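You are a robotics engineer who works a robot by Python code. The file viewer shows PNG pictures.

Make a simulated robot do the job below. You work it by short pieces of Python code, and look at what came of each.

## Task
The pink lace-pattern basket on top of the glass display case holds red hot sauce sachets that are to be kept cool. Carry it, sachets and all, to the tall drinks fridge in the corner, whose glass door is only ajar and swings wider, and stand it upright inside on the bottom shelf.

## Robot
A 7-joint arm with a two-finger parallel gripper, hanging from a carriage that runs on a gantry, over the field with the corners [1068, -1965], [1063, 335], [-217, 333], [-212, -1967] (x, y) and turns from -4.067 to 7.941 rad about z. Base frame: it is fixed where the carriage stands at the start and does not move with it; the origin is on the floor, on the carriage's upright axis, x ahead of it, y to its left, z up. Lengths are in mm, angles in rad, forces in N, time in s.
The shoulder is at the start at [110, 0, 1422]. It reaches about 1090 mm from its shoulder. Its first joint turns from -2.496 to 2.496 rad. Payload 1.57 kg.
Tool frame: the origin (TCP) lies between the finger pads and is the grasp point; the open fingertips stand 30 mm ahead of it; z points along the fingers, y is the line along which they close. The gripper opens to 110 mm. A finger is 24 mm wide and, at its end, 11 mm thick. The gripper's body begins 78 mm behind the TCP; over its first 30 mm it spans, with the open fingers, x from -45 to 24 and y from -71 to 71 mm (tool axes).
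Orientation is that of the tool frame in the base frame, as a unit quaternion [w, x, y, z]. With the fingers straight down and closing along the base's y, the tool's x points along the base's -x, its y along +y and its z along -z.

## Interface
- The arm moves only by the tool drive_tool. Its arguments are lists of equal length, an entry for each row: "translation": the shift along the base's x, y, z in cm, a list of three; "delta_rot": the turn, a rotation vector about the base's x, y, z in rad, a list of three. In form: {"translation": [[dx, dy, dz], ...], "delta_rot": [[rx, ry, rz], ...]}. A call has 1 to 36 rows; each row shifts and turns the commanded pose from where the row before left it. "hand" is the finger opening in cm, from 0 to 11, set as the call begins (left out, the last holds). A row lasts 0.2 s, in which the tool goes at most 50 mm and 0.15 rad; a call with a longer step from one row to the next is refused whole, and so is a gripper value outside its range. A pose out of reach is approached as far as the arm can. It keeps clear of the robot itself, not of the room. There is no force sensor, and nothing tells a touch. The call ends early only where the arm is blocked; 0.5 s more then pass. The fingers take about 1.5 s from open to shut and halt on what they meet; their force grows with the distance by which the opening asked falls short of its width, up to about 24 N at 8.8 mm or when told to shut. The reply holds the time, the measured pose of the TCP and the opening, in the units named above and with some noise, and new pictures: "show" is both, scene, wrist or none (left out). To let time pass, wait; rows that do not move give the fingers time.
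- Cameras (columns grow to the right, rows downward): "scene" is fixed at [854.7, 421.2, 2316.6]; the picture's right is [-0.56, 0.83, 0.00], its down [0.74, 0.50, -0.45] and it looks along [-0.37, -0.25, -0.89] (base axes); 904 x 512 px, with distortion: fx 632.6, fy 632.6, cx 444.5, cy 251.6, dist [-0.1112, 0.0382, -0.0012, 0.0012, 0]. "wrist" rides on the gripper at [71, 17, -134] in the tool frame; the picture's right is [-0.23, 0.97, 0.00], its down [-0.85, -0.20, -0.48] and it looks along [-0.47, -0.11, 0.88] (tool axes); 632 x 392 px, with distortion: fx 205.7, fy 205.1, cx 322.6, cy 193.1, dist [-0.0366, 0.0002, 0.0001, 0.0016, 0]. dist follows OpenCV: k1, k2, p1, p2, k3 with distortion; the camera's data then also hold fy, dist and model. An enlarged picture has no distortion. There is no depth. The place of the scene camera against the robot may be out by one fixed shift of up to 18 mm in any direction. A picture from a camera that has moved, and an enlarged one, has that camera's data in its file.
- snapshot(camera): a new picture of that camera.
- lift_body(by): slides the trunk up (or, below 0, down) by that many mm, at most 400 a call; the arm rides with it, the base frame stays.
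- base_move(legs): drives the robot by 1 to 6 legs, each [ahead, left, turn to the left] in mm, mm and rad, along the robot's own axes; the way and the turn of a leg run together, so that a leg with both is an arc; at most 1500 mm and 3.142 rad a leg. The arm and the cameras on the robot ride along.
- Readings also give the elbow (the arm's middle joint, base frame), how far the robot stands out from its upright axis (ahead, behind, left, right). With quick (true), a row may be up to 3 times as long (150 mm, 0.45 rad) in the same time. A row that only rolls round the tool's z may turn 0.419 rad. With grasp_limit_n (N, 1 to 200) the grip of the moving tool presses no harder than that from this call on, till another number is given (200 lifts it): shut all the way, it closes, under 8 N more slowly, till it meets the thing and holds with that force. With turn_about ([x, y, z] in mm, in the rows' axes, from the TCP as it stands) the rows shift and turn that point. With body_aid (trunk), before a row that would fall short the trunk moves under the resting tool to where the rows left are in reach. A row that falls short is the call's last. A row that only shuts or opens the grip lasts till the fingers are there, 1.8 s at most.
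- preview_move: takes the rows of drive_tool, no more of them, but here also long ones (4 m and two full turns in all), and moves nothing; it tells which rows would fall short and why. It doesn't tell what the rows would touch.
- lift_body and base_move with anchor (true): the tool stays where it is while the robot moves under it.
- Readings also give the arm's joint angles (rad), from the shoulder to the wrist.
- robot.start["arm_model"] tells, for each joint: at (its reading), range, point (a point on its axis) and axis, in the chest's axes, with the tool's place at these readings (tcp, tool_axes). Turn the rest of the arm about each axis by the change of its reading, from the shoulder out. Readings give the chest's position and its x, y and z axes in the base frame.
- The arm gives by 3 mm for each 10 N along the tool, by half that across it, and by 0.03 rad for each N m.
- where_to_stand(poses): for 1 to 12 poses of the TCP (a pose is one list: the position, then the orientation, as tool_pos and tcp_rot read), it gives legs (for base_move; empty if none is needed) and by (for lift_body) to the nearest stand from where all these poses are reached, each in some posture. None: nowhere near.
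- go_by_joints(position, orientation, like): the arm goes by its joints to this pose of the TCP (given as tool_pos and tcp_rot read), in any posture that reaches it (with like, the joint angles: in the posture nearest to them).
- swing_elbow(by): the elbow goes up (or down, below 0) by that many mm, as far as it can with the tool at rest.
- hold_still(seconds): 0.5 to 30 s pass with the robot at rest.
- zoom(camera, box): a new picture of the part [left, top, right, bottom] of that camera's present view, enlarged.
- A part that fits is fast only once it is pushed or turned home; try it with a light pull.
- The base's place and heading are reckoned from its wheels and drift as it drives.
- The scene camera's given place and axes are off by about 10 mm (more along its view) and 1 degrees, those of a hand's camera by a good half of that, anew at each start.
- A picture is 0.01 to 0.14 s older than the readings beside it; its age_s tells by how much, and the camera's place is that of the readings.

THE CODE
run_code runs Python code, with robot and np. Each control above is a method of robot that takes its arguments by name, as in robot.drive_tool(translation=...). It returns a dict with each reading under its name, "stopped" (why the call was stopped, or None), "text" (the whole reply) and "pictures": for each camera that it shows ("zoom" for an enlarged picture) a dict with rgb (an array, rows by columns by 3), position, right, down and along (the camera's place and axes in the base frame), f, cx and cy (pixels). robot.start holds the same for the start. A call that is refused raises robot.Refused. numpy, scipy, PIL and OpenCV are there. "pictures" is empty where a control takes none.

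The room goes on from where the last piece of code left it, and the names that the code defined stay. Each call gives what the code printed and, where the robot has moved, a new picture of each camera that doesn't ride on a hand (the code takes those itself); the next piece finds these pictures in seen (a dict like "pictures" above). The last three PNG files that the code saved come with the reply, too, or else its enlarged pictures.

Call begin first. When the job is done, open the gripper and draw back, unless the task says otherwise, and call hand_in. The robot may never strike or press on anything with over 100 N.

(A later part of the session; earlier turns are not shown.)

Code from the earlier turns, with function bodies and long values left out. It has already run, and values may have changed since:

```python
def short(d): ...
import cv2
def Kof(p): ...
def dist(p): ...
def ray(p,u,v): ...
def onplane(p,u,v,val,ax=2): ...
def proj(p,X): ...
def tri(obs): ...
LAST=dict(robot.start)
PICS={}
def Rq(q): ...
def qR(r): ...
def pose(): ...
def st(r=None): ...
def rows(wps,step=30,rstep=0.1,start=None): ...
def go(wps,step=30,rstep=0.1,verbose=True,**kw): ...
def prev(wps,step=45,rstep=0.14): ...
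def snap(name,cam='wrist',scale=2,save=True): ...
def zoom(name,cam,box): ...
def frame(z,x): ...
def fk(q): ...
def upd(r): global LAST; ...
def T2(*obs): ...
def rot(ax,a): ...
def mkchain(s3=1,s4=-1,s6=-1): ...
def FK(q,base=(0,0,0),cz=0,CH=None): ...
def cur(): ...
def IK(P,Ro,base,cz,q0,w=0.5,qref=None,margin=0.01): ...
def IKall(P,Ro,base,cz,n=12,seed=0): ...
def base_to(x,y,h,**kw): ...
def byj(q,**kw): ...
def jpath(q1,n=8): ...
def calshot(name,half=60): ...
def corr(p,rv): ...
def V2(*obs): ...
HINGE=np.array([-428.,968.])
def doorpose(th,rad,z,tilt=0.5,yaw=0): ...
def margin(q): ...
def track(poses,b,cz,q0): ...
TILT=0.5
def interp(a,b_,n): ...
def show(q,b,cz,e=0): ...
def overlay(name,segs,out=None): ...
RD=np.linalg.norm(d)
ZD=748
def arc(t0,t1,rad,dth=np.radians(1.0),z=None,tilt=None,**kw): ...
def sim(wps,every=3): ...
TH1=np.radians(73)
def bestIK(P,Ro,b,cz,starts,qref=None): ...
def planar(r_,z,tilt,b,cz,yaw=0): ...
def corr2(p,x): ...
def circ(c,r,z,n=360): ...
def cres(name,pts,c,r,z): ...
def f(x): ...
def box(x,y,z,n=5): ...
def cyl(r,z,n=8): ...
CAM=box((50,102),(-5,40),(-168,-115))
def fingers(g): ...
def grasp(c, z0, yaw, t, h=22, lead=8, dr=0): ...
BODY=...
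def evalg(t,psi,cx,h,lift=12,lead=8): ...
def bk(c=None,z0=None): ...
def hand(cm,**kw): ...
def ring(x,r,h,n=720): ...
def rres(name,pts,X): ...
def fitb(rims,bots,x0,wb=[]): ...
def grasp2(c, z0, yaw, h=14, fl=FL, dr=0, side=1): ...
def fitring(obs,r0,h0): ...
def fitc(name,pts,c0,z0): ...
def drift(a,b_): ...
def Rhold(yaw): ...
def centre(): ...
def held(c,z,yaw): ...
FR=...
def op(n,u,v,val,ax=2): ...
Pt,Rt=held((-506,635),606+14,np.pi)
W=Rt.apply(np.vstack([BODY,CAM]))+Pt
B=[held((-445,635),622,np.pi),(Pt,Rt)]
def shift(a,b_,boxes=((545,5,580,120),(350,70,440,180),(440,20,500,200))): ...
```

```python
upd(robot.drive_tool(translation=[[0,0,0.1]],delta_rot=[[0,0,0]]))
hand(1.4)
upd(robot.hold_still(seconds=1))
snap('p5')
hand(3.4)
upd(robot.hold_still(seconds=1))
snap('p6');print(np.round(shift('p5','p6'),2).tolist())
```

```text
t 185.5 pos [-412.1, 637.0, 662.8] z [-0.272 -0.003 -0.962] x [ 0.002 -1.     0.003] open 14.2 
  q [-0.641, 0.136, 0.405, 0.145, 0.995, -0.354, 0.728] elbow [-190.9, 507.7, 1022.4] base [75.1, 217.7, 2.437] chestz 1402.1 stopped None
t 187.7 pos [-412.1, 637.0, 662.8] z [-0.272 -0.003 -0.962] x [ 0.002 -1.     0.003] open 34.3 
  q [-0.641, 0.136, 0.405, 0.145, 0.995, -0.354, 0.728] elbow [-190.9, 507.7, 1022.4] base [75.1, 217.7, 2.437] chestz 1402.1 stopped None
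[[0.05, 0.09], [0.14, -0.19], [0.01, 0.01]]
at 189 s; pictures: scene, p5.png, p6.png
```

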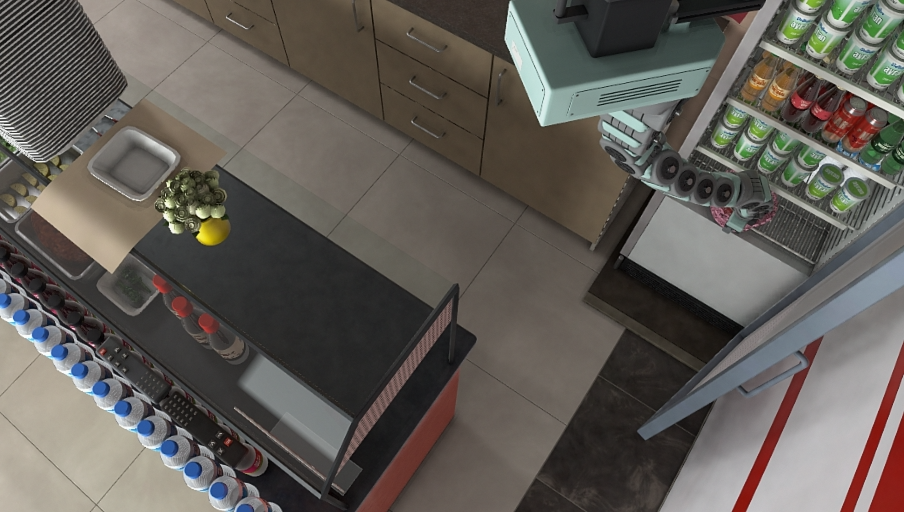

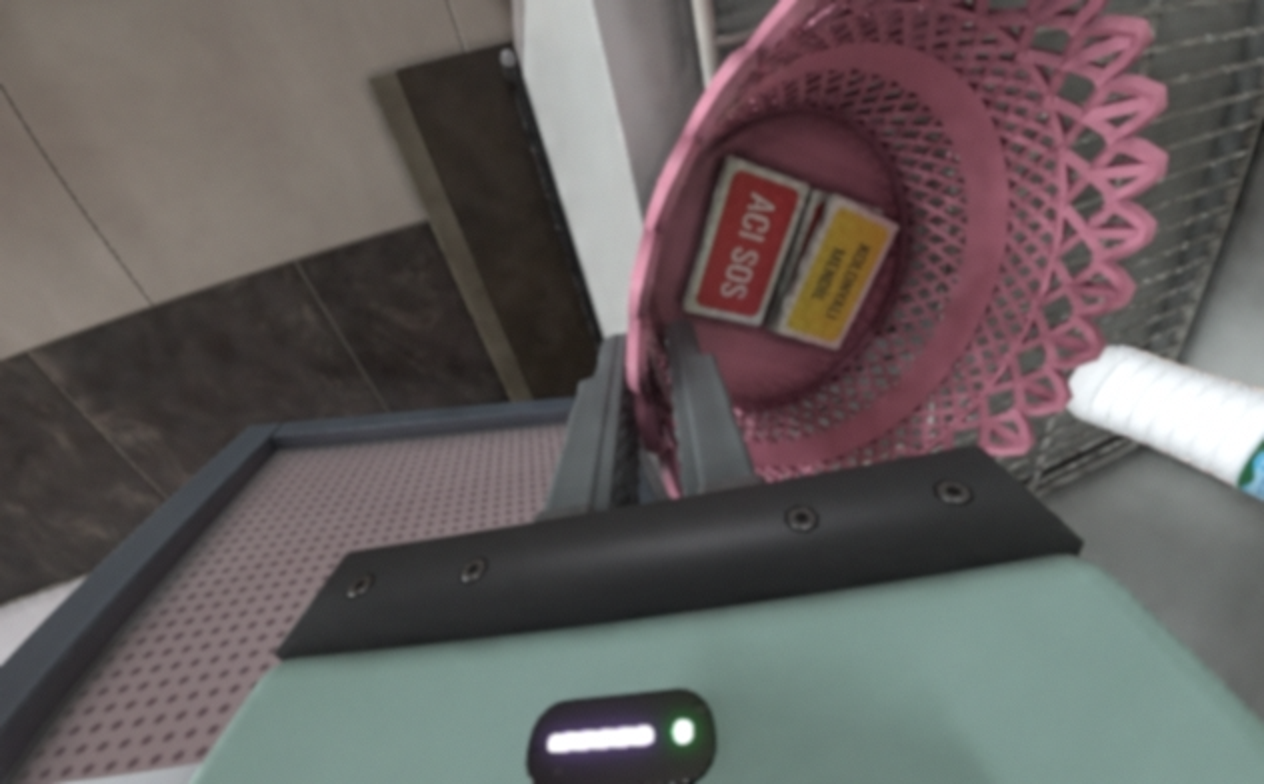

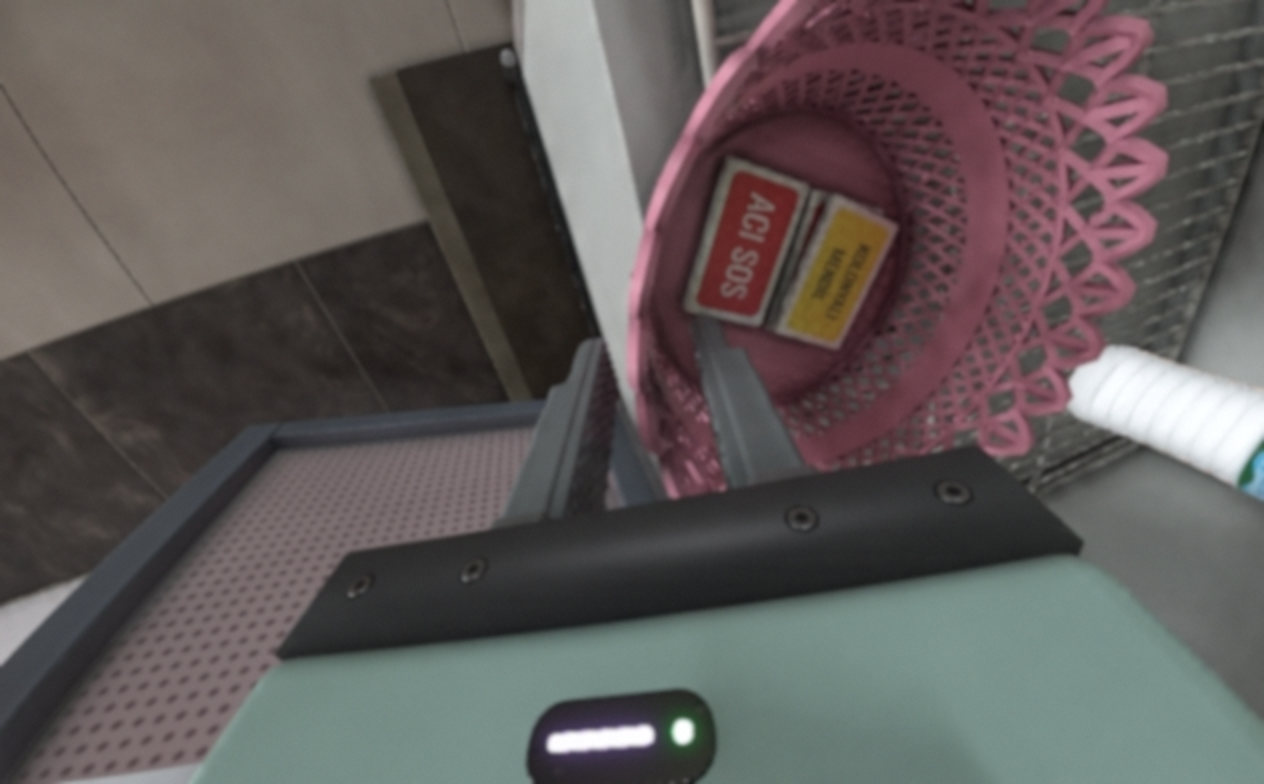

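```python
P0,R0=pose();zt=R0.apply([0,0,1])
go([(P0-82*zt,None)],step=8)
snap('p7')
P1=pose()[0]
go([(P1+[90,0,10],None)],step=15)
YB=636
TP=np.radians(25);Rpush=frame([-np.cos(TP),0,-np.sin(TP)],[0,0,1])
B=interp(pose(),([-280,YB,720],Rpush),8)+interp(([-280,YB,720],Rpush),([-360,YB,652],Rpush),2)+interp(([-360,YB,652],Rpush),([-500,YB,652],Rpush),3)
sim(B,1);prev(B)
```

```text
t 191.2 pos [-391.0, 636.7, 743.7] z [-0.272  0.003 -0.962] x [-0.002 -1.    -0.003] open 34.3 
  q [-0.527, 0.063, 0.501, 0.288, 1.117, -0.429, 1.025] elbow [-126.6, 535.5, 1050.7] base [75.1, 217.7, 2.437] chestz 1402.1 stopped None
t 193.2 pos [-300.1, 635.8, 751.7] z [-0.272 -0.003 -0.962] x [-0.001 -1.     0.003] open 34.3 
  q [-0.225, 0.01, 0.522, 0.38, 1.183, -0.447, 1.033] elbow [-38.7, 534.7, 1053.5] base [75.1, 217.7, 2.437] chestz 1401.5 stopped None
[-0.152  0.022  0.487  0.359  1.265 -0.442  1.043] 0.28 0.0 [[-11, 290, 1271], [-2, 320, 1149], [29, 424, 1080], [-24, 534, 1042], [-173, 640, 1013]]
[-0.075  0.03   0.454  0.339  1.347 -0.437  1.056] 0.35 0.0 [[-12, 291, 1271], [-5, 321, 1148], [31, 418, 1072], [-11, 532, 1029], [-147, 654, 996]]
[-0.001  0.036  0.419  0.319  1.426 -0.433  1.071] 0.42 0.0 [[-13, 292, 1271], [-6, 321, 1147], [32, 412, 1065], [1, 527, 1015], [-120, 661, 976]]
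[ 0.071  0.04   0.384  0.298  1.503 -0.429  1.087] 0.49 0.0 [[-13, 293, 1271], [-7, 321, 1147], [34, 405, 1058], [12, 519, 1001], [-95, 663, 953]]
[ 0.141  0.042  0.348  0.278  1.579 -0.424  1.108] 0.56 0.0 [[-13, 294, 1271], [-7, 321, 1146], [35, 397, 1051], [21, 508, 986], [-70, 659, 928]]
[ 0.209  0.042  0.313  0.259  1.653 -0.418  1.133] 0.63 0.0 [[-12, 294, 1271], [-6, 319, 1145], [35, 388, 1044], [29, 495, 971], [-49, 649, 902]]
[ 0.274  0.039  0.278  0.243  1.727 -0.411  1.164] 0.7 0.0 [[-12, 294, 1271], [-5, 317, 1145], [35, 378, 1038], [35, 479, 957], [-31, 633, 877]]
[ 0.336  0.034  0.243  0.228  1.802 -0.402  1.201] 0.77 0.0 [[-11, 294, 1271], [-4, 313, 1144], [34, 366, 1032], [38, 460, 943], [-18, 612, 852]]
[ 0.315  0.079  0.179  0.161  1.744 -0.389  1.043] 0.87 0.0 [[-16, 301, 1272], [-22, 333, 1147], [-3, 390, 1031], [-7, 476, 935], [-59, 615, 821]]
[ 0.449  0.174  0.077  0.022  1.65  -0.377  0.695] 0.91 0.0 [[-21, 318, 1276], [-43, 380, 1163], [-51, 448, 1052], [-62, 520, 945], [-102, 621, 793]]
[ 0.432  0.208  0.036 -0.021  1.692 -0.346  0.61 ] 1.0 5.3 [[-24, 324, 1278], [-54, 394, 1173], [-77, 466, 1066], [-99, 534, 957], [-148, 619, 799]]
[ 0.318  0.218  0.033 -0.024  1.781 -0.317  0.624] 1.08 14.8 [[-29, 323, 1279], [-69, 392, 1175], [-102, 463, 1071], [-133, 529, 964], [-193, 613, 807]]
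[ 0.215  0.23   0.03  -0.026  1.857 -0.288  0.639] 1.01 26.9 [[-34, 322, 1280], [-83, 389, 1179], [-126, 459, 1078], [-166, 524, 972], [-237, 605, 818]]
would fall short: row 22, 23, 24, 25, 26 (row 22: the arm is stretched; short by 12.0 mm and 0.0 rad; the last pose is in reach with the trunk moved by -100.0 mm; with body_aid the robot looks for a place from which the rows are in reach)
at 193 s; pictures: scene, p7.png
```

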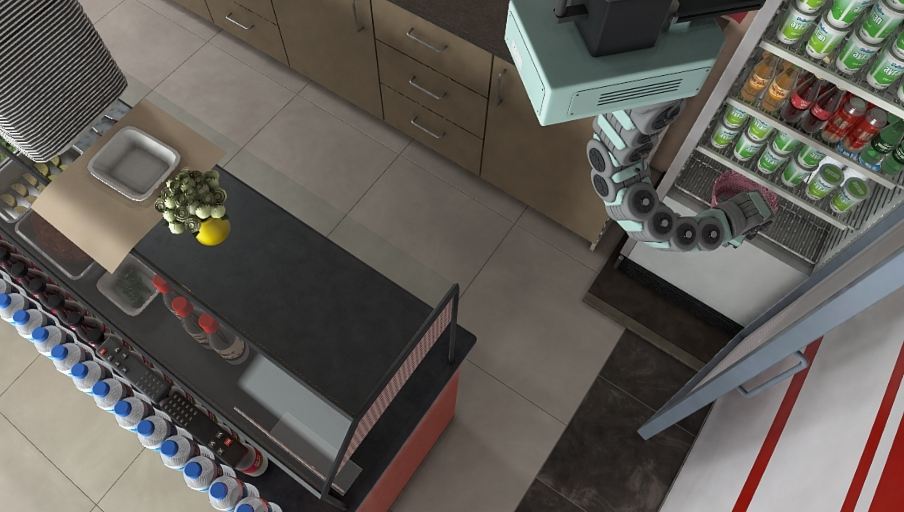

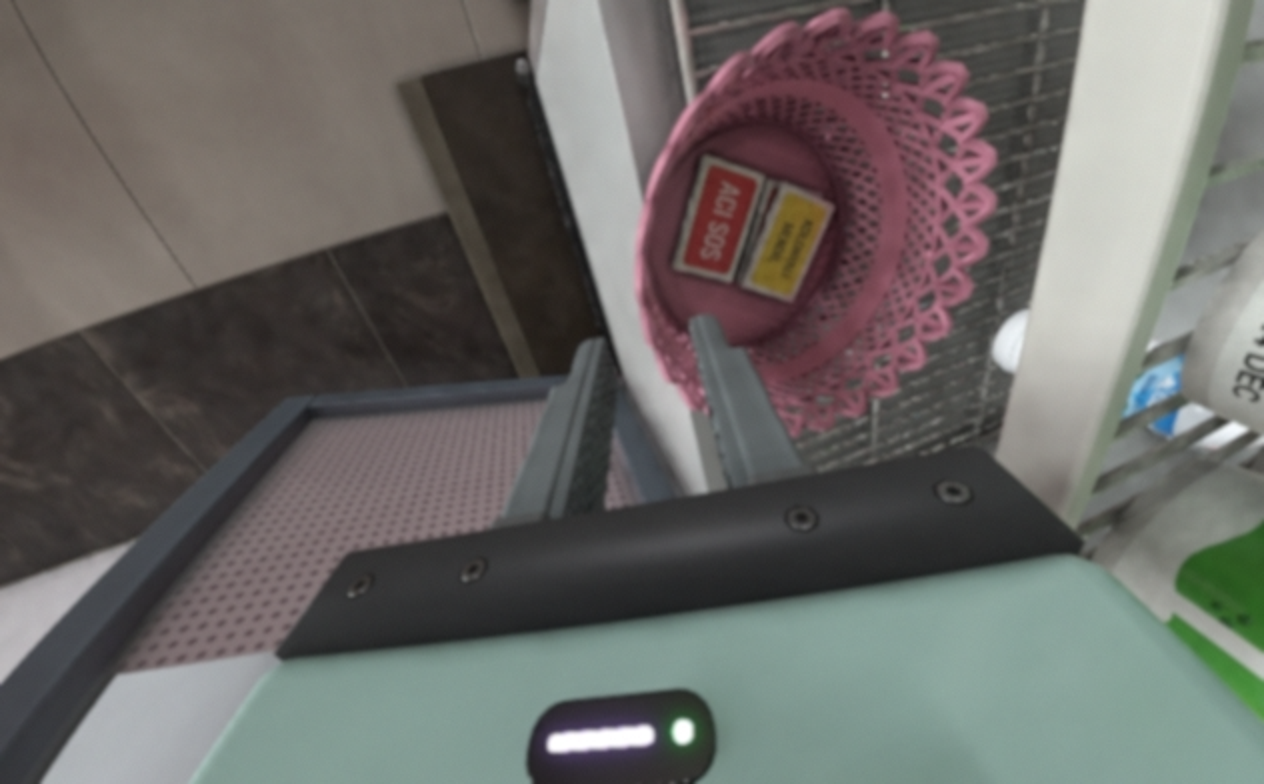

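```python
go([([-280,YB,760],Rpush)],step=15,rstep=0.1,hand=5)
upd(robot.lift_body(by=-105));st()
snap('q0',save=False)
cb=np.array([-510,633.]);overlay('q0',[circ(cb,104,599+95),circ(cb,76,599)]+FR[:4])
cfit=fitc('p7',[(780,24),(835,10),(882,14),(928,32),(963,67),(985,108),(996,158),(995,208),(987,255),(970,295),(947,333),(920,368),(892,393),(860,416),(825,430),(672,380),(648,330),(636,265),(645,195),(668,140),(700,92),(740,55)],cb,601)
```

```text
t 197.5 pos [-281.3, 636.2, 761.1] z [-0.906  0.005 -0.423] x [-0.423 -0.003  0.906] open 50.5 
  q [0.37, 0.005, 0.274, 0.295, 1.792, -0.394, 1.391] elbow [53.1, 451.4, 955.5] base [75.1, 217.7, 2.437] chestz 1401.2 stopped None
t 199.3 pos [-279.1, 636.6, 656.7] z [-0.905  0.001 -0.425] x [-0.425 -0.003  0.905] open 50.5 
  q [0.36, 0.005, 0.279, 0.293, 1.808, -0.393, 1.386] elbow [54.3, 452.4, 850.8] base [75.1, 217.7, 2.437] chestz 1297.1 stopped None
[-506.444  628.556] [ 2.1  0.5 -0.9  0.1  0.1  1.   1.6  1.8  3.3  2.3  1.5  2.1  1.7  3.
  2.6  1.6  1.4  2.7  3.   2.2  1.5 -0. ]
at 199 s; pictures: scene, q0o.png
```

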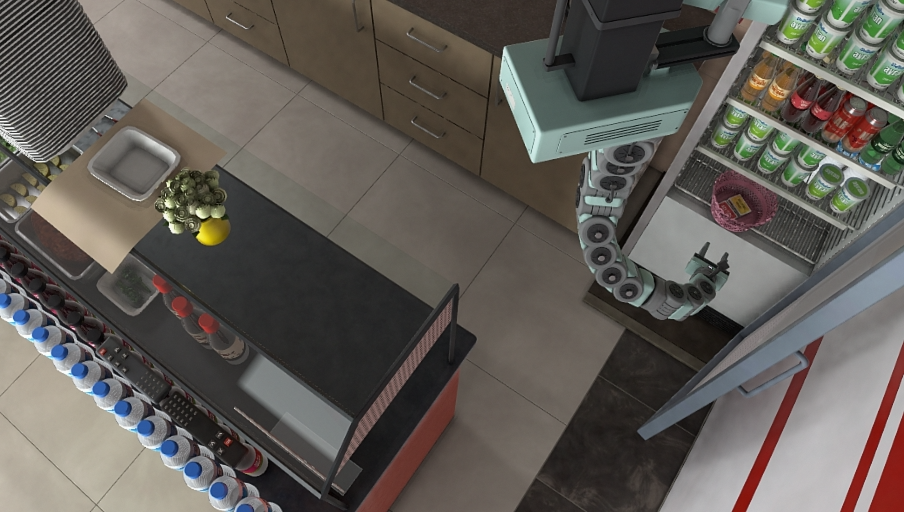

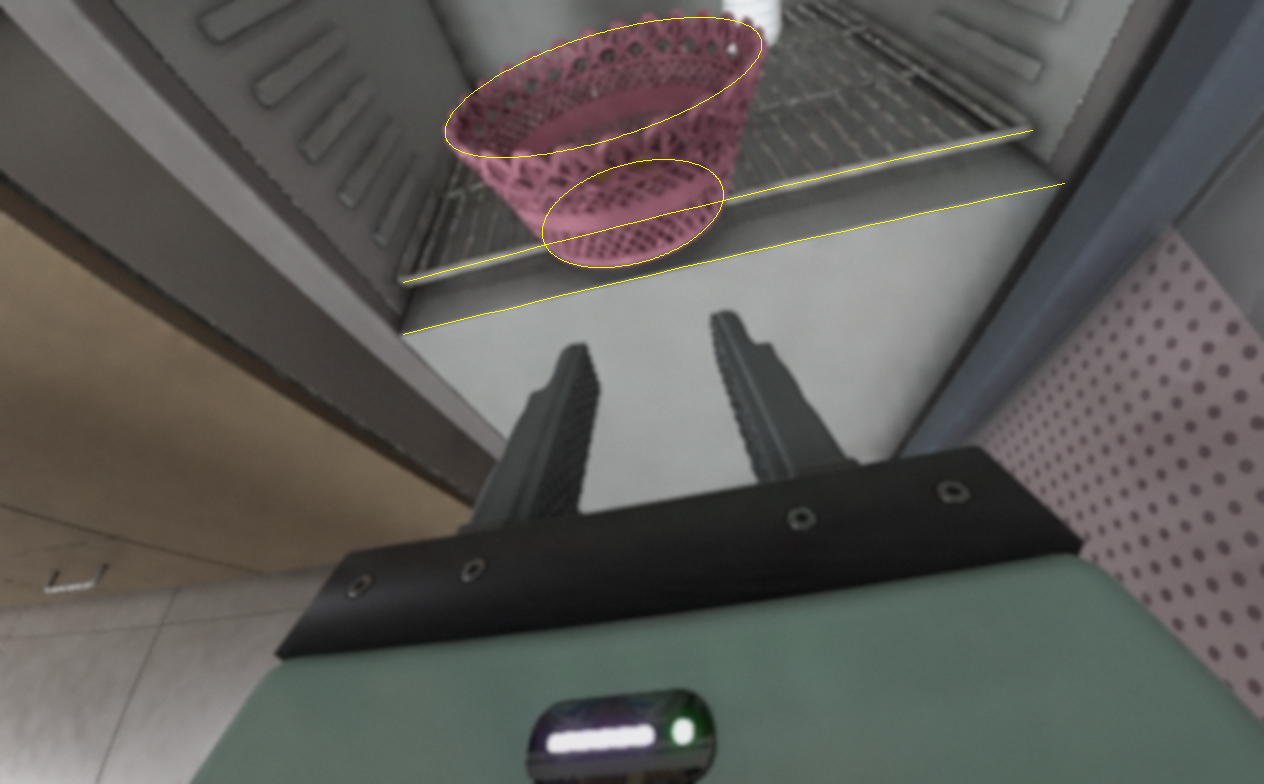

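```python
YB=633
B=interp(pose(),([-375,YB,645],Rpush),2)+interp(([-375,YB,645],Rpush),([-505,YB,645],Rpush),3)
sim(B,1);prev(B)
go([([-375,YB,645],Rpush)],step=15)
snap('q1')
go([([-438,YB,645],Rpush)],step=5)
snap('q2')
z=zoom('zq2','scene',[660,130,860,280])
```

```text
[ 0.276  0.018  0.244  0.284  1.753 -0.366  1.41 ] 0.77 0.0 [[-12, 292, 1167], [-2, 307, 1039], [34, 360, 927], [22, 459, 845], [-62, 612, 779]]
[ 0.199  0.037  0.208  0.268  1.7   -0.34   1.419] 0.84 0.0 [[-14, 295, 1167], [-13, 314, 1039], [9, 370, 925], [-14, 466, 841], [-110, 611, 772]]
[ 0.135  0.059  0.182  0.251  1.656 -0.32   1.433] 0.89 0.0 [[-17, 298, 1167], [-24, 322, 1040], [-15, 380, 925], [-48, 473, 842], [-152, 613, 772]]
[ 0.083  0.086  0.154  0.228  1.619 -0.301  1.426] 0.95 0.0 [[-21, 301, 1168], [-38, 331, 1043], [-42, 391, 928], [-85, 481, 845], [-195, 614, 772]]
[ 0.047  0.119  0.124  0.194  1.592 -0.284  1.389] 1.01 0.0 [[-27, 305, 1169], [-54, 342, 1048], [-74, 403, 935], [-124, 488, 852], [-239, 615, 773]]
every row is in reach
t 201.2 pos [-374.5, 631.2, 643.5] z [-0.905 -0.002 -0.425] x [-0.425 -0.003  0.905] open 50.5 
  q [0.209, 0.037, 0.201, 0.269, 1.681, -0.34, 1.421] elbow [-17.1, 465.1, 838.2] base [75.1, 217.7, 2.437] chestz 1297.1 stopped None
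t 204.3 pos [-440.4, 632.0, 645.6] z [-0.906  0.006 -0.423] x [-0.423  0.006  0.906] open 50.5 
  q [0.129, 0.07, 0.157, 0.246, 1.606, -0.309, 1.45] elbow [-68.8, 475.3, 842.2] base [75.1, 217.7, 2.437] chestz 1297.1 stopped None
at 204 s; pictures: scene, q1.png, q2.png, zq2.png
```

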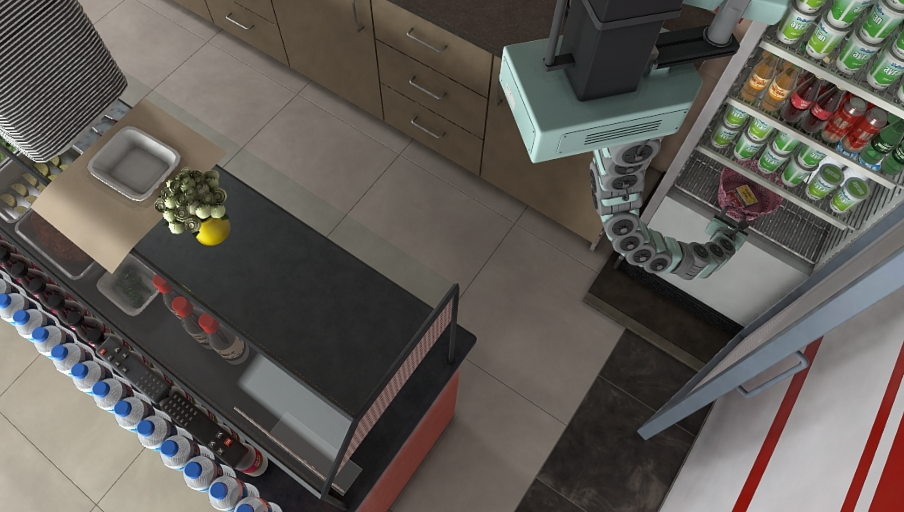

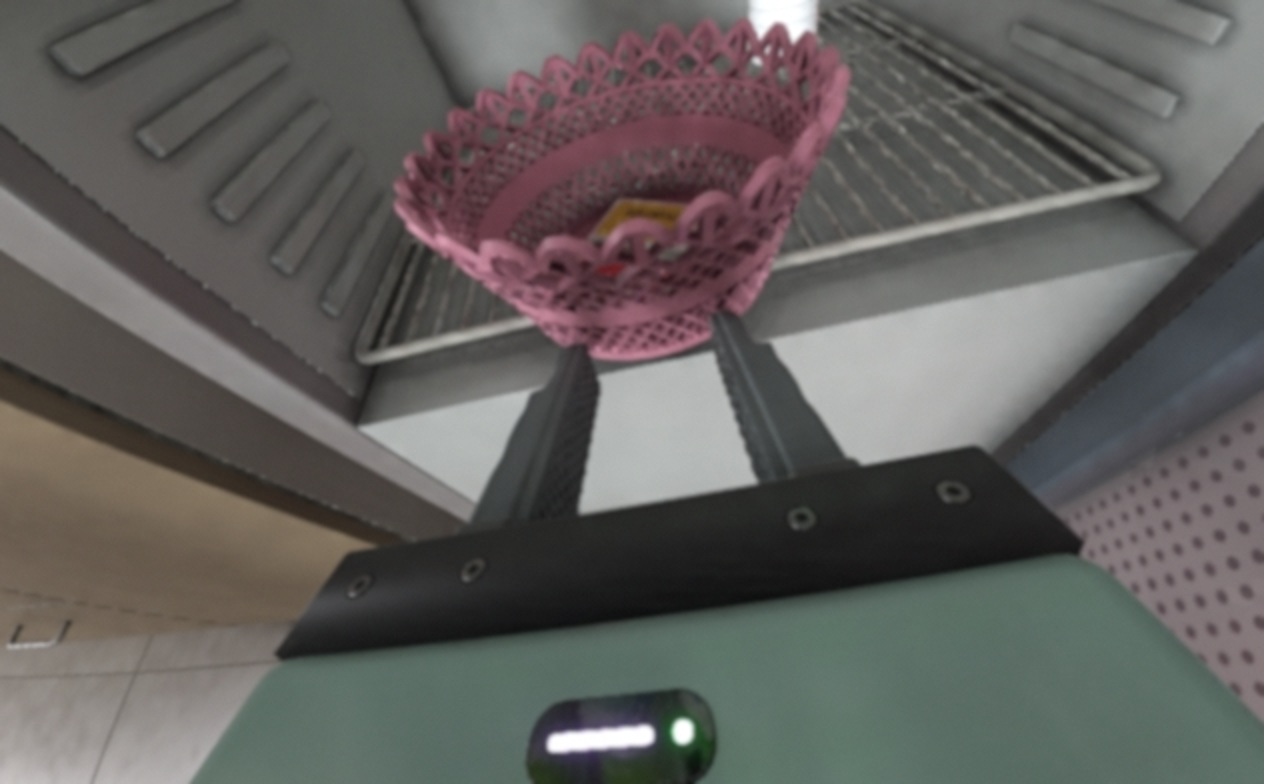

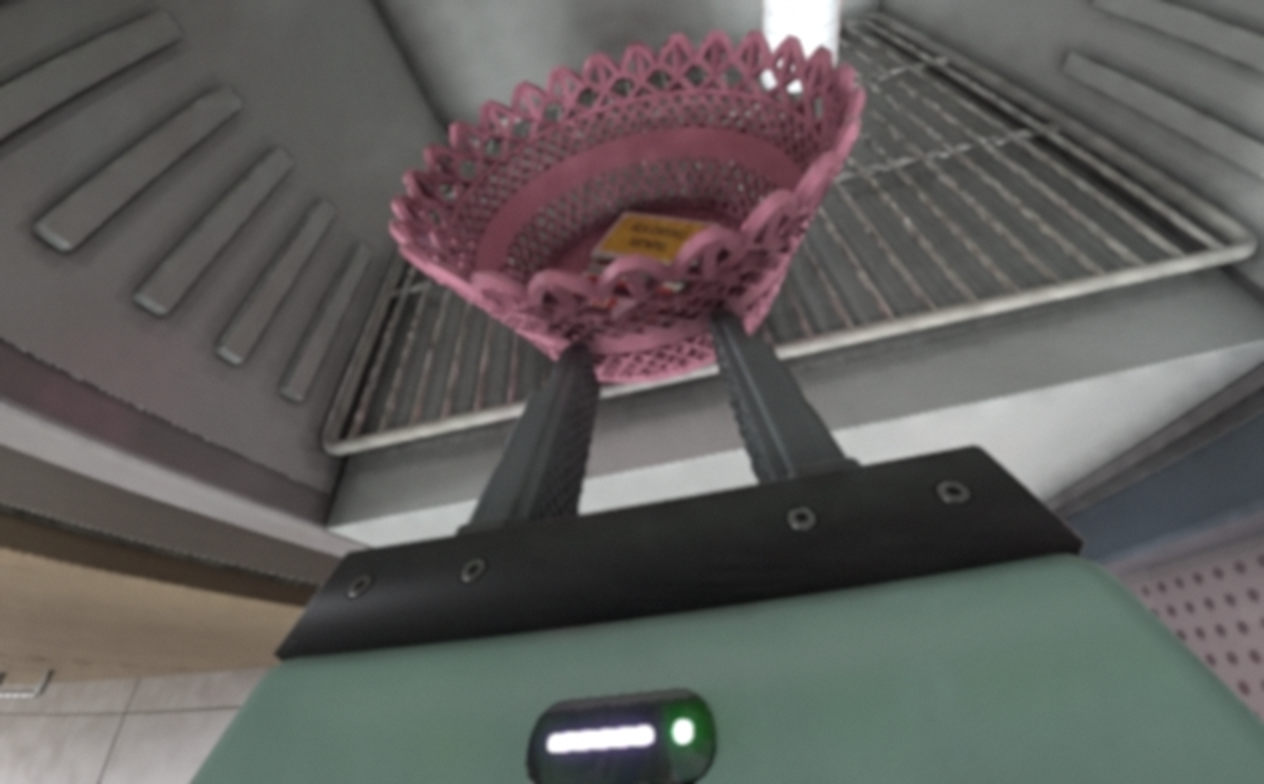

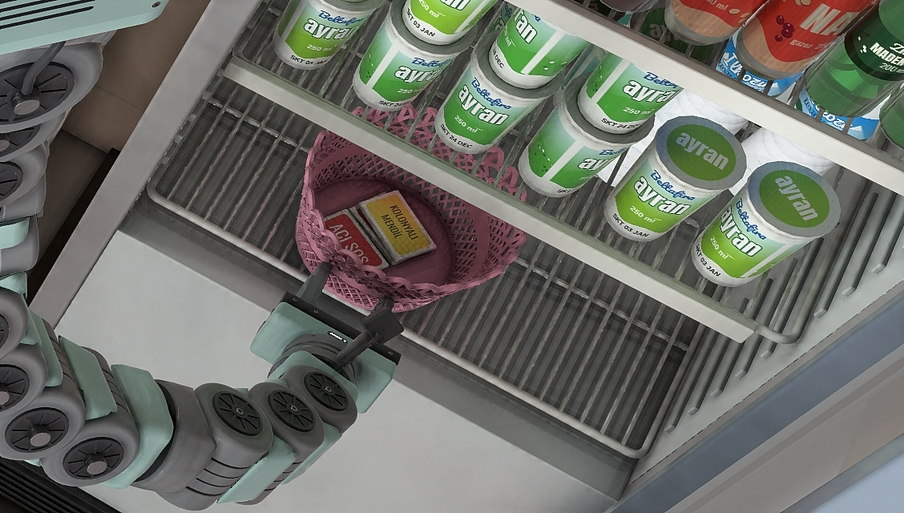

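```python
go([([-506,YB,645],Rpush)],step=5)
snap('q3')
go([([-440,YB,648],Rpush),([-330,YB,670],frame([-1,0,-0.25],[0,0,1]))],step=15)
snap('q4')
z=zoom('zq4','scene',[660,110,860,260])
```

```text
t 207.6 pos [-505.4, 635.1, 646.7] z [-0.907 -0.002 -0.421] x [-0.421  0.004  0.907] open 50.5 
  q [0.084, 0.124, 0.108, 0.194, 1.553, -0.288, 1.393] elbow [-129.0, 488.3, 853.0] base [75.1, 217.7, 2.437] chestz 1297.1 stopped None
t 210.8 pos [-330.2, 631.9, 670.9] z [-0.97  -0.005 -0.244] x [-0.244 -0.004  0.97 ] open 50.5 
  q [0.394, 0.038, 0.19, 0.244, 1.855, -0.419, 1.187] elbow [15.6, 455.5, 835.2] base [75.1, 217.7, 2.437] chestz 1296.8 stopped None
at 211 s; pictures: scene, q3.png, q4.png, zq4.png
```

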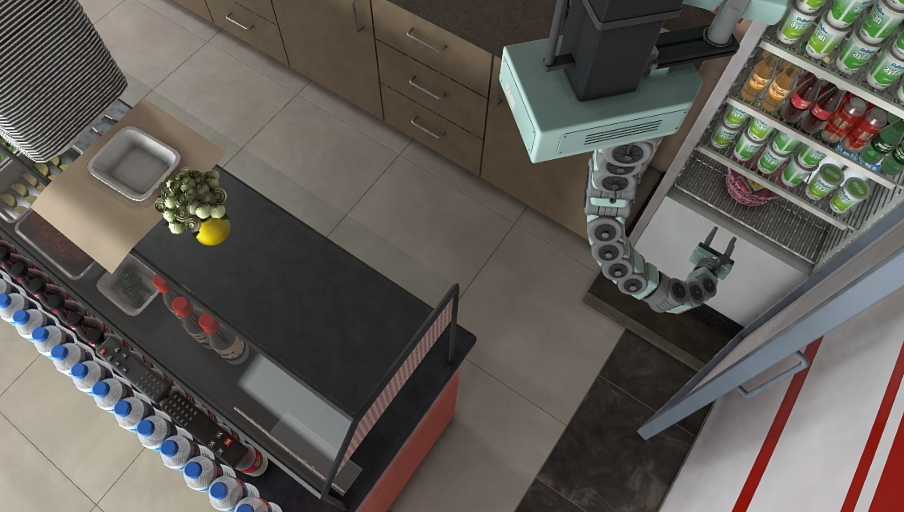

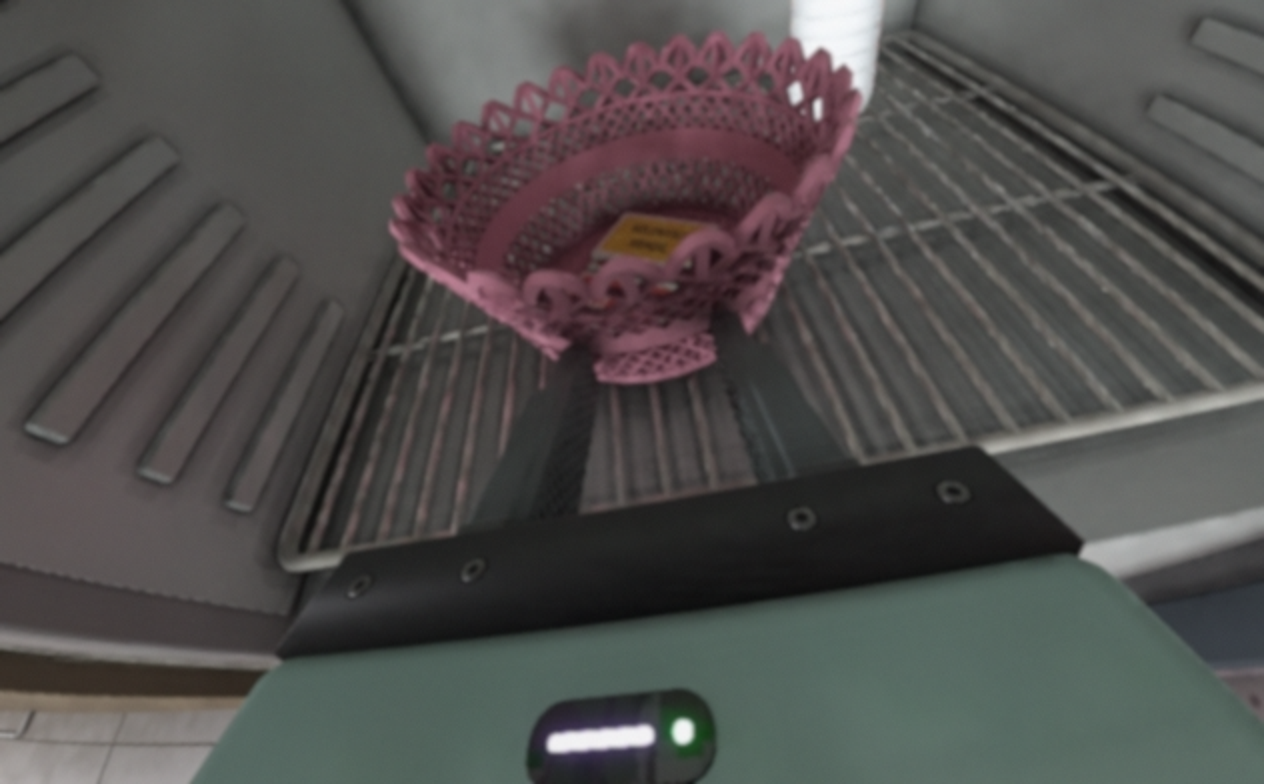

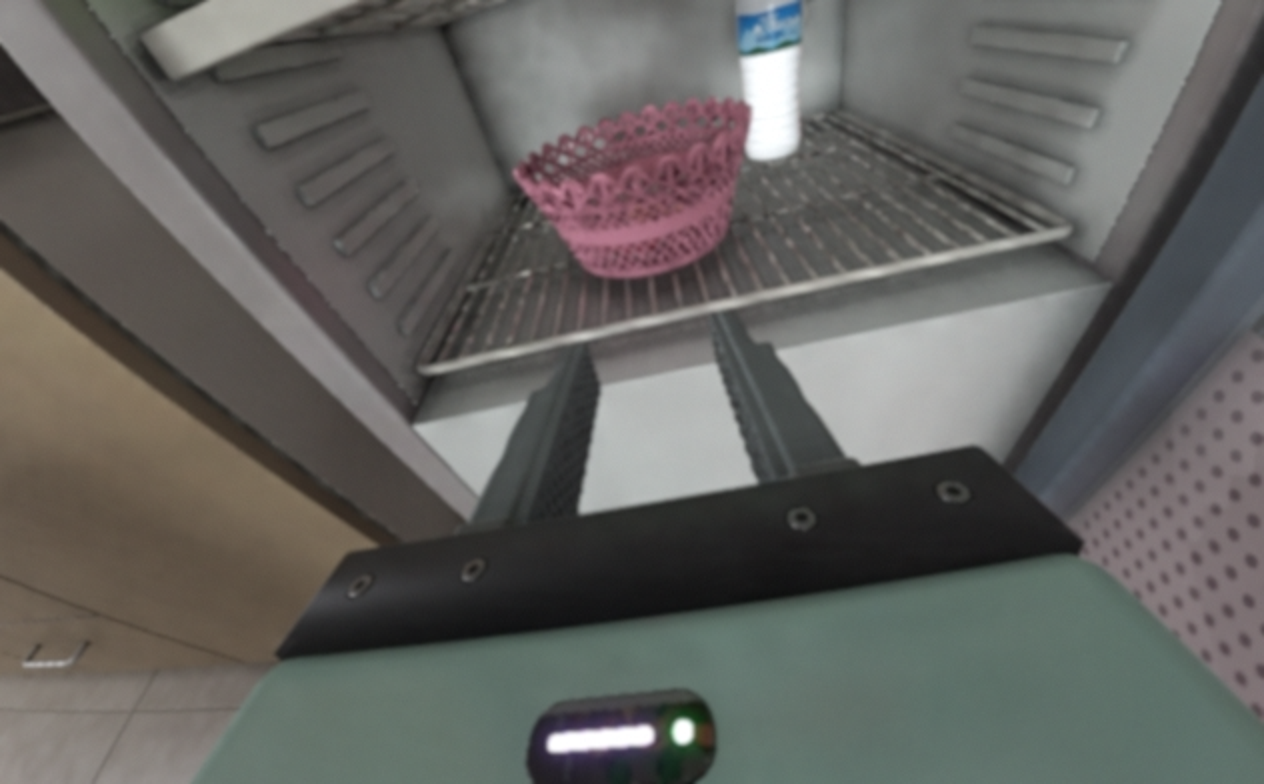

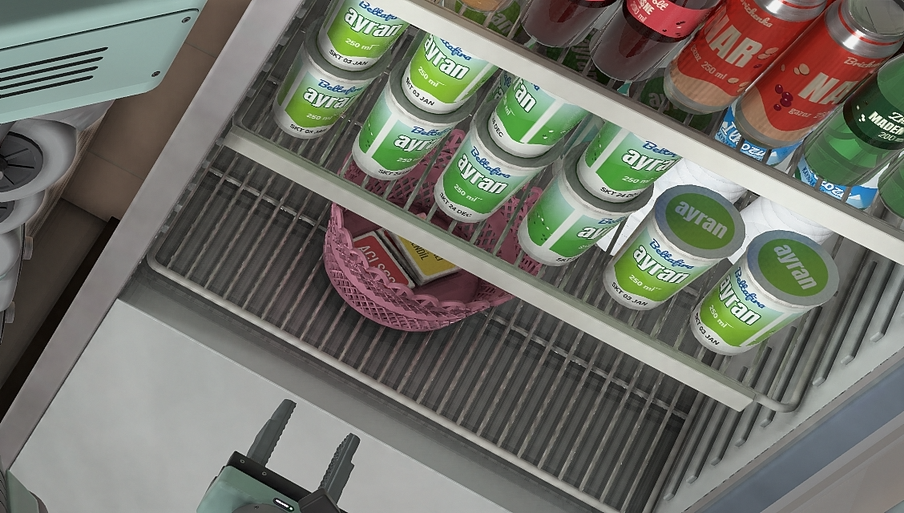

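```python
base_to(233,222,2.437)
upd(robot.lift_body(by=100));st()
base_to(233,222,1.49,anchor=True)
show(*cur())
Ra=frame([-1,0.25,-0.45],[0,0,1]);Rb=frame([-1,0.3,-0.55],[0,0,1])
B=interp(pose(),([60,630,750],Ra),4)+interp(([60,630,750],Ra),([195,660,750],Rb),3)+interp(([195,660,750],Rb),doorpose(TH1,RD+85,ZD,TILT),3)
sim(B,1);prev(B)
```

```text
t 212.5 pos [-169.5, 633.1, 671.2] z [-0.969 -0.004 -0.246] x [-0.246 -0.002  0.969] open 50.5 
  q [0.394, 0.038, 0.19, 0.244, 1.855, -0.419, 1.187] elbow [176.7, 456.7, 831.6] base [236.3, 216.0, 2.441] chestz 1296.4 stopped None
[625.0, 140.0, 129.0, 277.0]
t 214.2 pos [-168.9, 632.5, 769.8] z [-0.969 -0.004 -0.246] x [-0.246 -0.002  0.969] open 50.5 
  q [0.386, 0.038, 0.194, 0.244, 1.866, -0.417, 1.183] elbow [177.1, 455.7, 935.0] base [236.8, 216.0, 2.441] chestz 1396.0 stopped None
t 222.9 pos [-167.5, 633.0, 770.6] z [-0.969 -0.001 -0.246] x [-0.246 -0.002  0.969] open 50.5 
  q [-0.319, 0.023, -0.049, 0.283, 1.325, -0.408, 1.26] elbow [184.9, 451.6, 919.7] base [231.4, 225.5, 1.488] chestz 1396.4 stopped None
[455.0, 140.0, 467.0, 100.0]
[-0.319  0.023 -0.049  0.283  1.325 -0.408  1.26 ] 0.82 0 [[240, 337, 1266], [235, 345, 1136], [216, 368, 1011], [186, 453, 919], [114, 610, 850]]
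[-0.262 -0.017 -0.003  0.329  1.35  -0.421  1.334] 0.78 0.0 [[242, 329, 1266], [243, 322, 1136], [239, 336, 1008], [223, 424, 916], [166, 590, 855]]
[-0.178 -0.046  0.045  0.359  1.391 -0.432  1.373] 0.75 0.0 [[242, 323, 1266], [247, 306, 1137], [258, 312, 1010], [256, 400, 917], [216, 572, 860]]
[-0.075 -0.066  0.098  0.378  1.442 -0.443  1.387] 0.71 0.0 [[241, 319, 1267], [247, 294, 1139], [272, 293, 1014], [287, 379, 921], [264, 555, 866]]
[ 0.039 -0.077  0.152  0.387  1.499 -0.455  1.383] 0.68 0.0 [[239, 317, 1267], [245, 287, 1141], [282, 279, 1019], [314, 362, 927], [310, 538, 872]]
[ 0.113 -0.062  0.194  0.378  1.547 -0.478  1.368] 0.61 0.0 [[239, 320, 1267], [246, 294, 1140], [293, 287, 1021], [339, 369, 934], [350, 544, 878]]
[ 0.176 -0.043  0.23   0.363  1.584 -0.5    1.345] 0.54 0.0 [[239, 324, 1266], [249, 304, 1139], [305, 298, 1024], [362, 377, 941], [389, 551, 885]]
[ 0.225 -0.02   0.259  0.343  1.605 -0.521  1.313] 0.48 0.0 [[240, 329, 1266], [254, 316, 1138], [318, 312, 1027], [385, 388, 949], [428, 557, 892]]
[ 0.182  0.016  0.243  0.313  1.567 -0.522  1.307] 0.48 0.0 [[242, 335, 1266], [259, 337, 1138], [322, 346, 1027], [388, 426, 950], [432, 595, 893]]
[ 0.148  0.054  0.227  0.278  1.522 -0.524  1.285] 0.47 0.0 [[244, 343, 1267], [263, 359, 1140], [325, 382, 1029], [390, 465, 955], [436, 632, 894]]
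[ 0.125  0.097  0.21   0.235  1.466 -0.524  1.242] 0.47 0.0 [[245, 351, 1268], [266, 384, 1144], [327, 421, 1036], [390, 507, 963], [440, 670, 896]]
every row is in reach
at 223 s; pictures: scene
```

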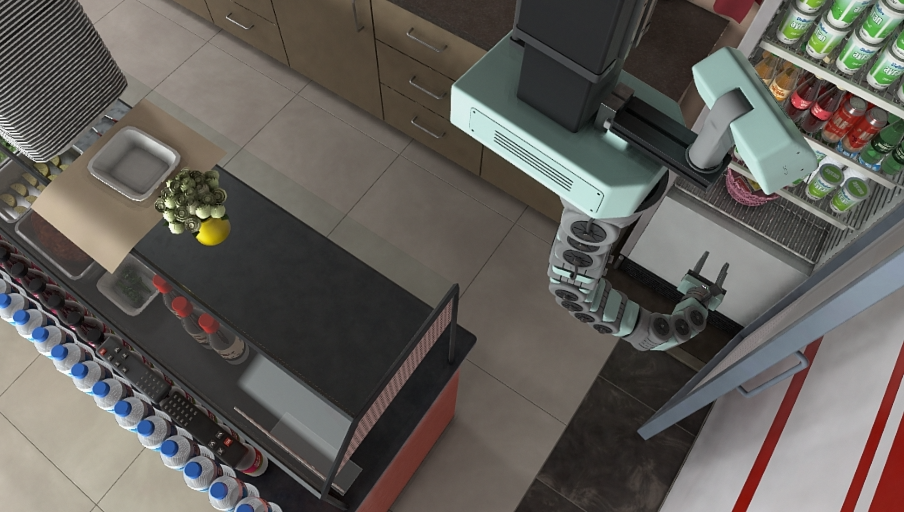

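```python
go([([60,630,750],Ra),([195,660,750],Rb),doorpose(TH1,RD+85,ZD,TILT)],step=25,hand=9)
show(*cur())
def dooredges(th,off=(0,0)):
    u=np.array([np.sin(th),-np.cos(th)]);n=np.array([np.cos(th),np.sin(th)]);c=HINGE+u*(RD+3)+off
    return [[np.r_[c+s*22*n,100],np.r_[c+s*22*n,1400]] for s in(-1,1)]
snap('r0',save=False);overlay('r0',dooredges(np.radians(72.3)))
overlay('w12',dooredges(np.radians(72.3)))
```

```text
t 227.7 pos [209.7, 772.2, 747.2] z [-0.842  0.258 -0.474] x [-0.454  0.139  0.88 ] open 90.5 
  q [0.098, 0.096, 0.222, 0.23, 1.499, -0.52, 1.23] elbow [390.1, 505.8, 964.0] base [231.4, 225.5, 1.488] chestz 1396.9 stopped None
[ 0.098  0.096  0.222  0.23   1.499 -0.52   1.23 ] 0.48 0 [[244, 351, 1268], [265, 384, 1145], [328, 421, 1038], [391, 506, 964], [440, 669, 894]]
at 228 s; pictures: scene, r0o.png, w12o.png
```

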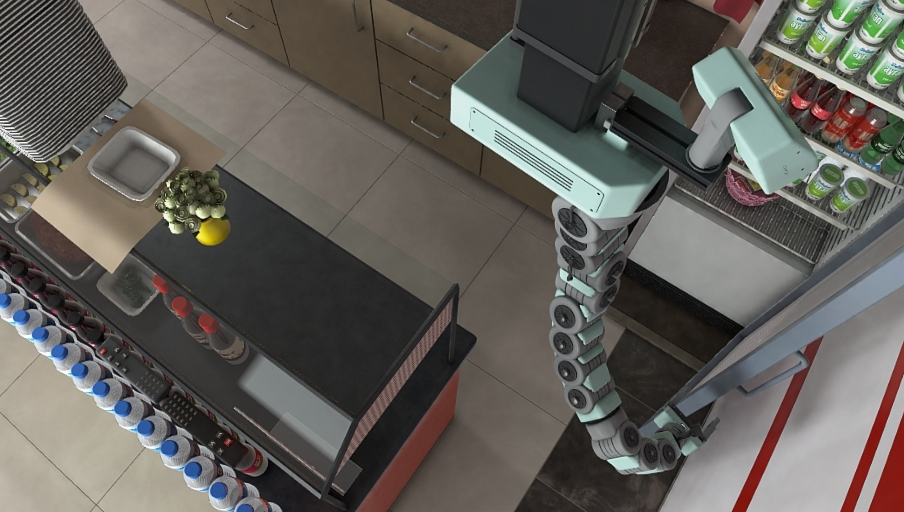

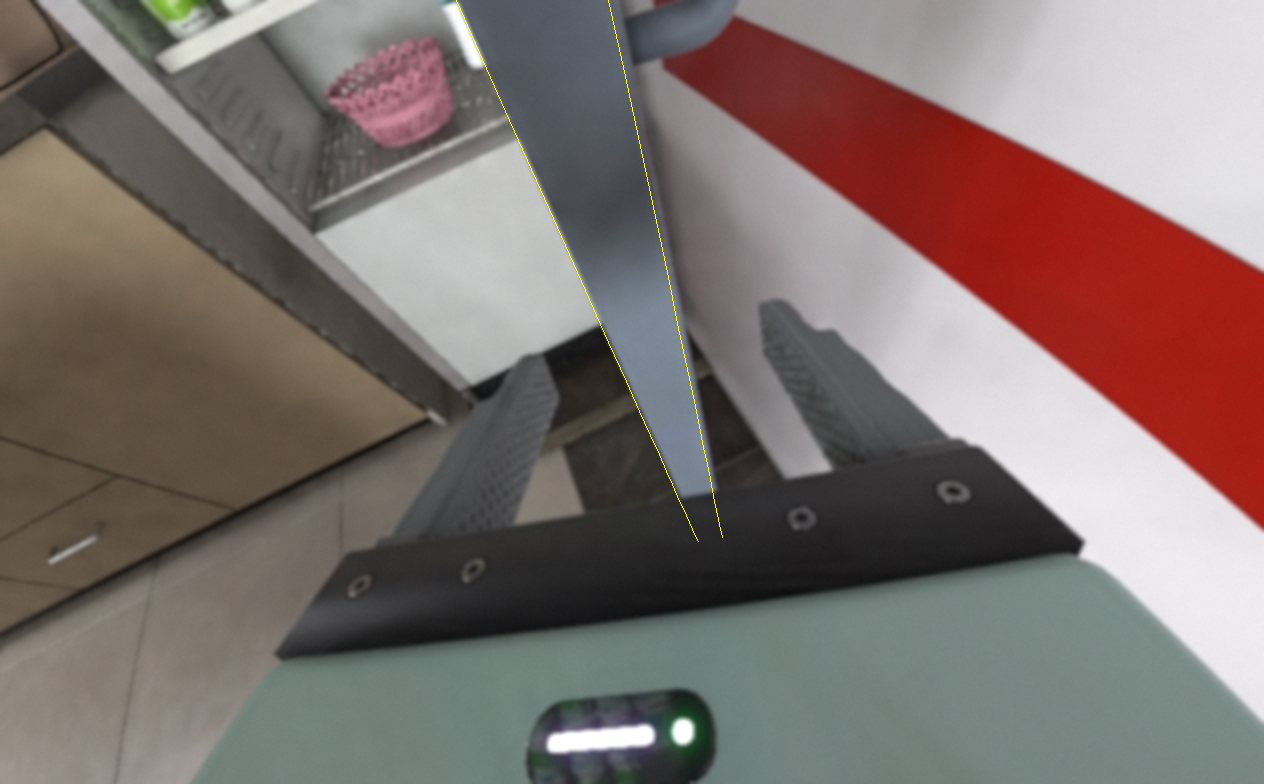

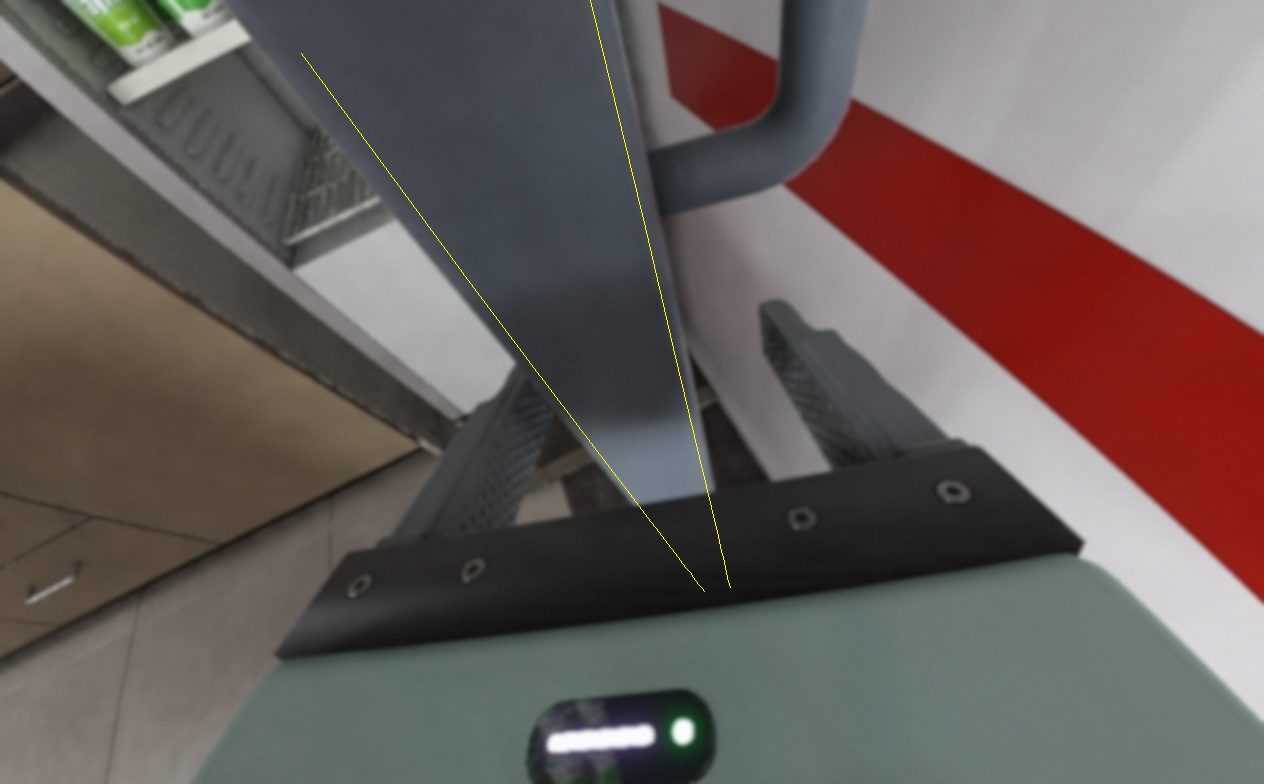

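```python
T0=np.radians(72.6)
go([doorpose(T0,RD-3,ZD,TILT)],step=12)
hand(6.2)
snap('r1')
A=arc(T0,np.radians(61),RD-3);sim(A,4)
go(A)
upd(robot.lift_body(by=90,anchor=True));st()
snap('r2')
A=arc(np.radians(61),np.radians(36),RD-6);sim(A,3);prev(A)
```

```text
t 230.5 pos [127.4, 796.2, 750.1] z [-0.834  0.265 -0.484] x [-0.461  0.146  0.875] open 90.5 
  q [-0.054, 0.08, 0.19, 0.258, 1.477, -0.459, 1.377] elbow [346.0, 520.3, 957.4] base [231.4, 225.5, 1.488] chestz 1396.7 stopped None
t 231.5 pos [127.6, 795.8, 750.0] z [-0.833  0.263 -0.486] x [-0.463  0.148  0.874] open 62.3 
  q [-0.054, 0.08, 0.19, 0.258, 1.475, -0.459, 1.375] elbow [346.0, 520.3, 957.4] base [231.4, 225.5, 1.488] chestz 1396.7 stopped None
[-0.051  0.077  0.187  0.259  1.48  -0.458  1.37 ] 0.67 0.0 [[242, 347, 1267], [255, 377, 1142], [303, 419, 1029], [344, 515, 954], [357, 689, 893]]
[-0.043  0.011  0.188  0.326  1.495 -0.42   1.489] 0.78 0.0 [[241, 334, 1266], [254, 338, 1137], [301, 361, 1020], [337, 456, 941], [339, 634, 890]]
[-0.04  -0.067  0.171  0.395  1.445 -0.366  1.608] 0.91 0.0 [[241, 319, 1267], [250, 293, 1140], [292, 292, 1020], [320, 382, 934], [306, 563, 888]]
[-0.045 -0.089  0.161  0.413  1.417 -0.349  1.637] 0.93 0.0 [[240, 315, 1268], [250, 281, 1143], [289, 273, 1022], [313, 361, 933], [295, 542, 888]]
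t 234.2 pos [77.8, 687.4, 747.4] z [-0.77   0.425 -0.477] x [-0.42   0.225  0.879] open 62.3 
  q [-0.084, -0.089, 0.175, 0.408, 1.454, -0.337, 1.628] elbow [316.7, 365.2, 937.6] base [231.4, 225.5, 1.488] chestz 1396.6 stopped None
t 236.3 pos [77.6, 687.0, 747.1] z [-0.771  0.422 -0.477] x [-0.421  0.225  0.879] open 62.3 
  q [-0.059, -0.033, 0.098, 0.278, 1.515, -0.339, 1.196] elbow [291.5, 393.5, 999.9] base [231.4, 225.5, 1.488] chestz 1487.5 stopped None
[-0.063 -0.036  0.097  0.282  1.51  -0.336  1.214] 1.03 0.0 [[240, 326, 1357], [246, 312, 1228], [271, 316, 1102], [291, 388, 997], [289, 546, 896]]
[-0.067 -0.054  0.086  0.297  1.501 -0.322  1.229] 1.08 0.0 [[240, 323, 1358], [245, 302, 1229], [267, 300, 1102], [285, 370, 996], [279, 528, 895]]
[-0.079 -0.088  0.057  0.321  1.474 -0.293  1.246] 0.99 0.0 [[240, 316, 1358], [244, 282, 1233], [258, 269, 1106], [269, 335, 996], [257, 493, 895]]
[-0.1   -0.128  0.002  0.344  1.428 -0.255  1.231] 0.87 0.0 [[241, 309, 1360], [242, 260, 1239], [243, 233, 1114], [242, 291, 999], [223, 446, 895]]
[-0.118 -0.165 -0.081  0.354  1.392 -0.218  1.139] 0.76 0.0 [[242, 302, 1362], [238, 240, 1247], [220, 200, 1127], [205, 249, 1009], [181, 397, 895]]
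[-0.094 -0.194 -0.17   0.346  1.414 -0.195  0.936] 0.68 0.0 [[241, 296, 1363], [231, 225, 1255], [189, 178, 1143], [161, 216, 1024], [135, 353, 897]]
[-0.004 -0.218 -0.231  0.327  1.476 -0.194  0.689] 0.6 0.0 [[237, 292, 1365], [216, 215, 1263], [156, 167, 1160], [118, 197, 1040], [94, 319, 899]]
[ 0.089 -0.235 -0.256  0.309  1.529 -0.202  0.512] 0.55 0.0 [[233, 289, 1366], [202, 210, 1269], [131, 165, 1171], [89, 189, 1052], [66, 299, 900]]
[ 0.127 -0.242 -0.261  0.303  1.549 -0.207  0.451] 0.53 0.0 [[231, 289, 1367], [197, 209, 1271], [123, 165, 1175], [79, 187, 1056], [56, 292, 901]]
every row is in reach
at 236 s; pictures: scene, r1.png, r2.png
```

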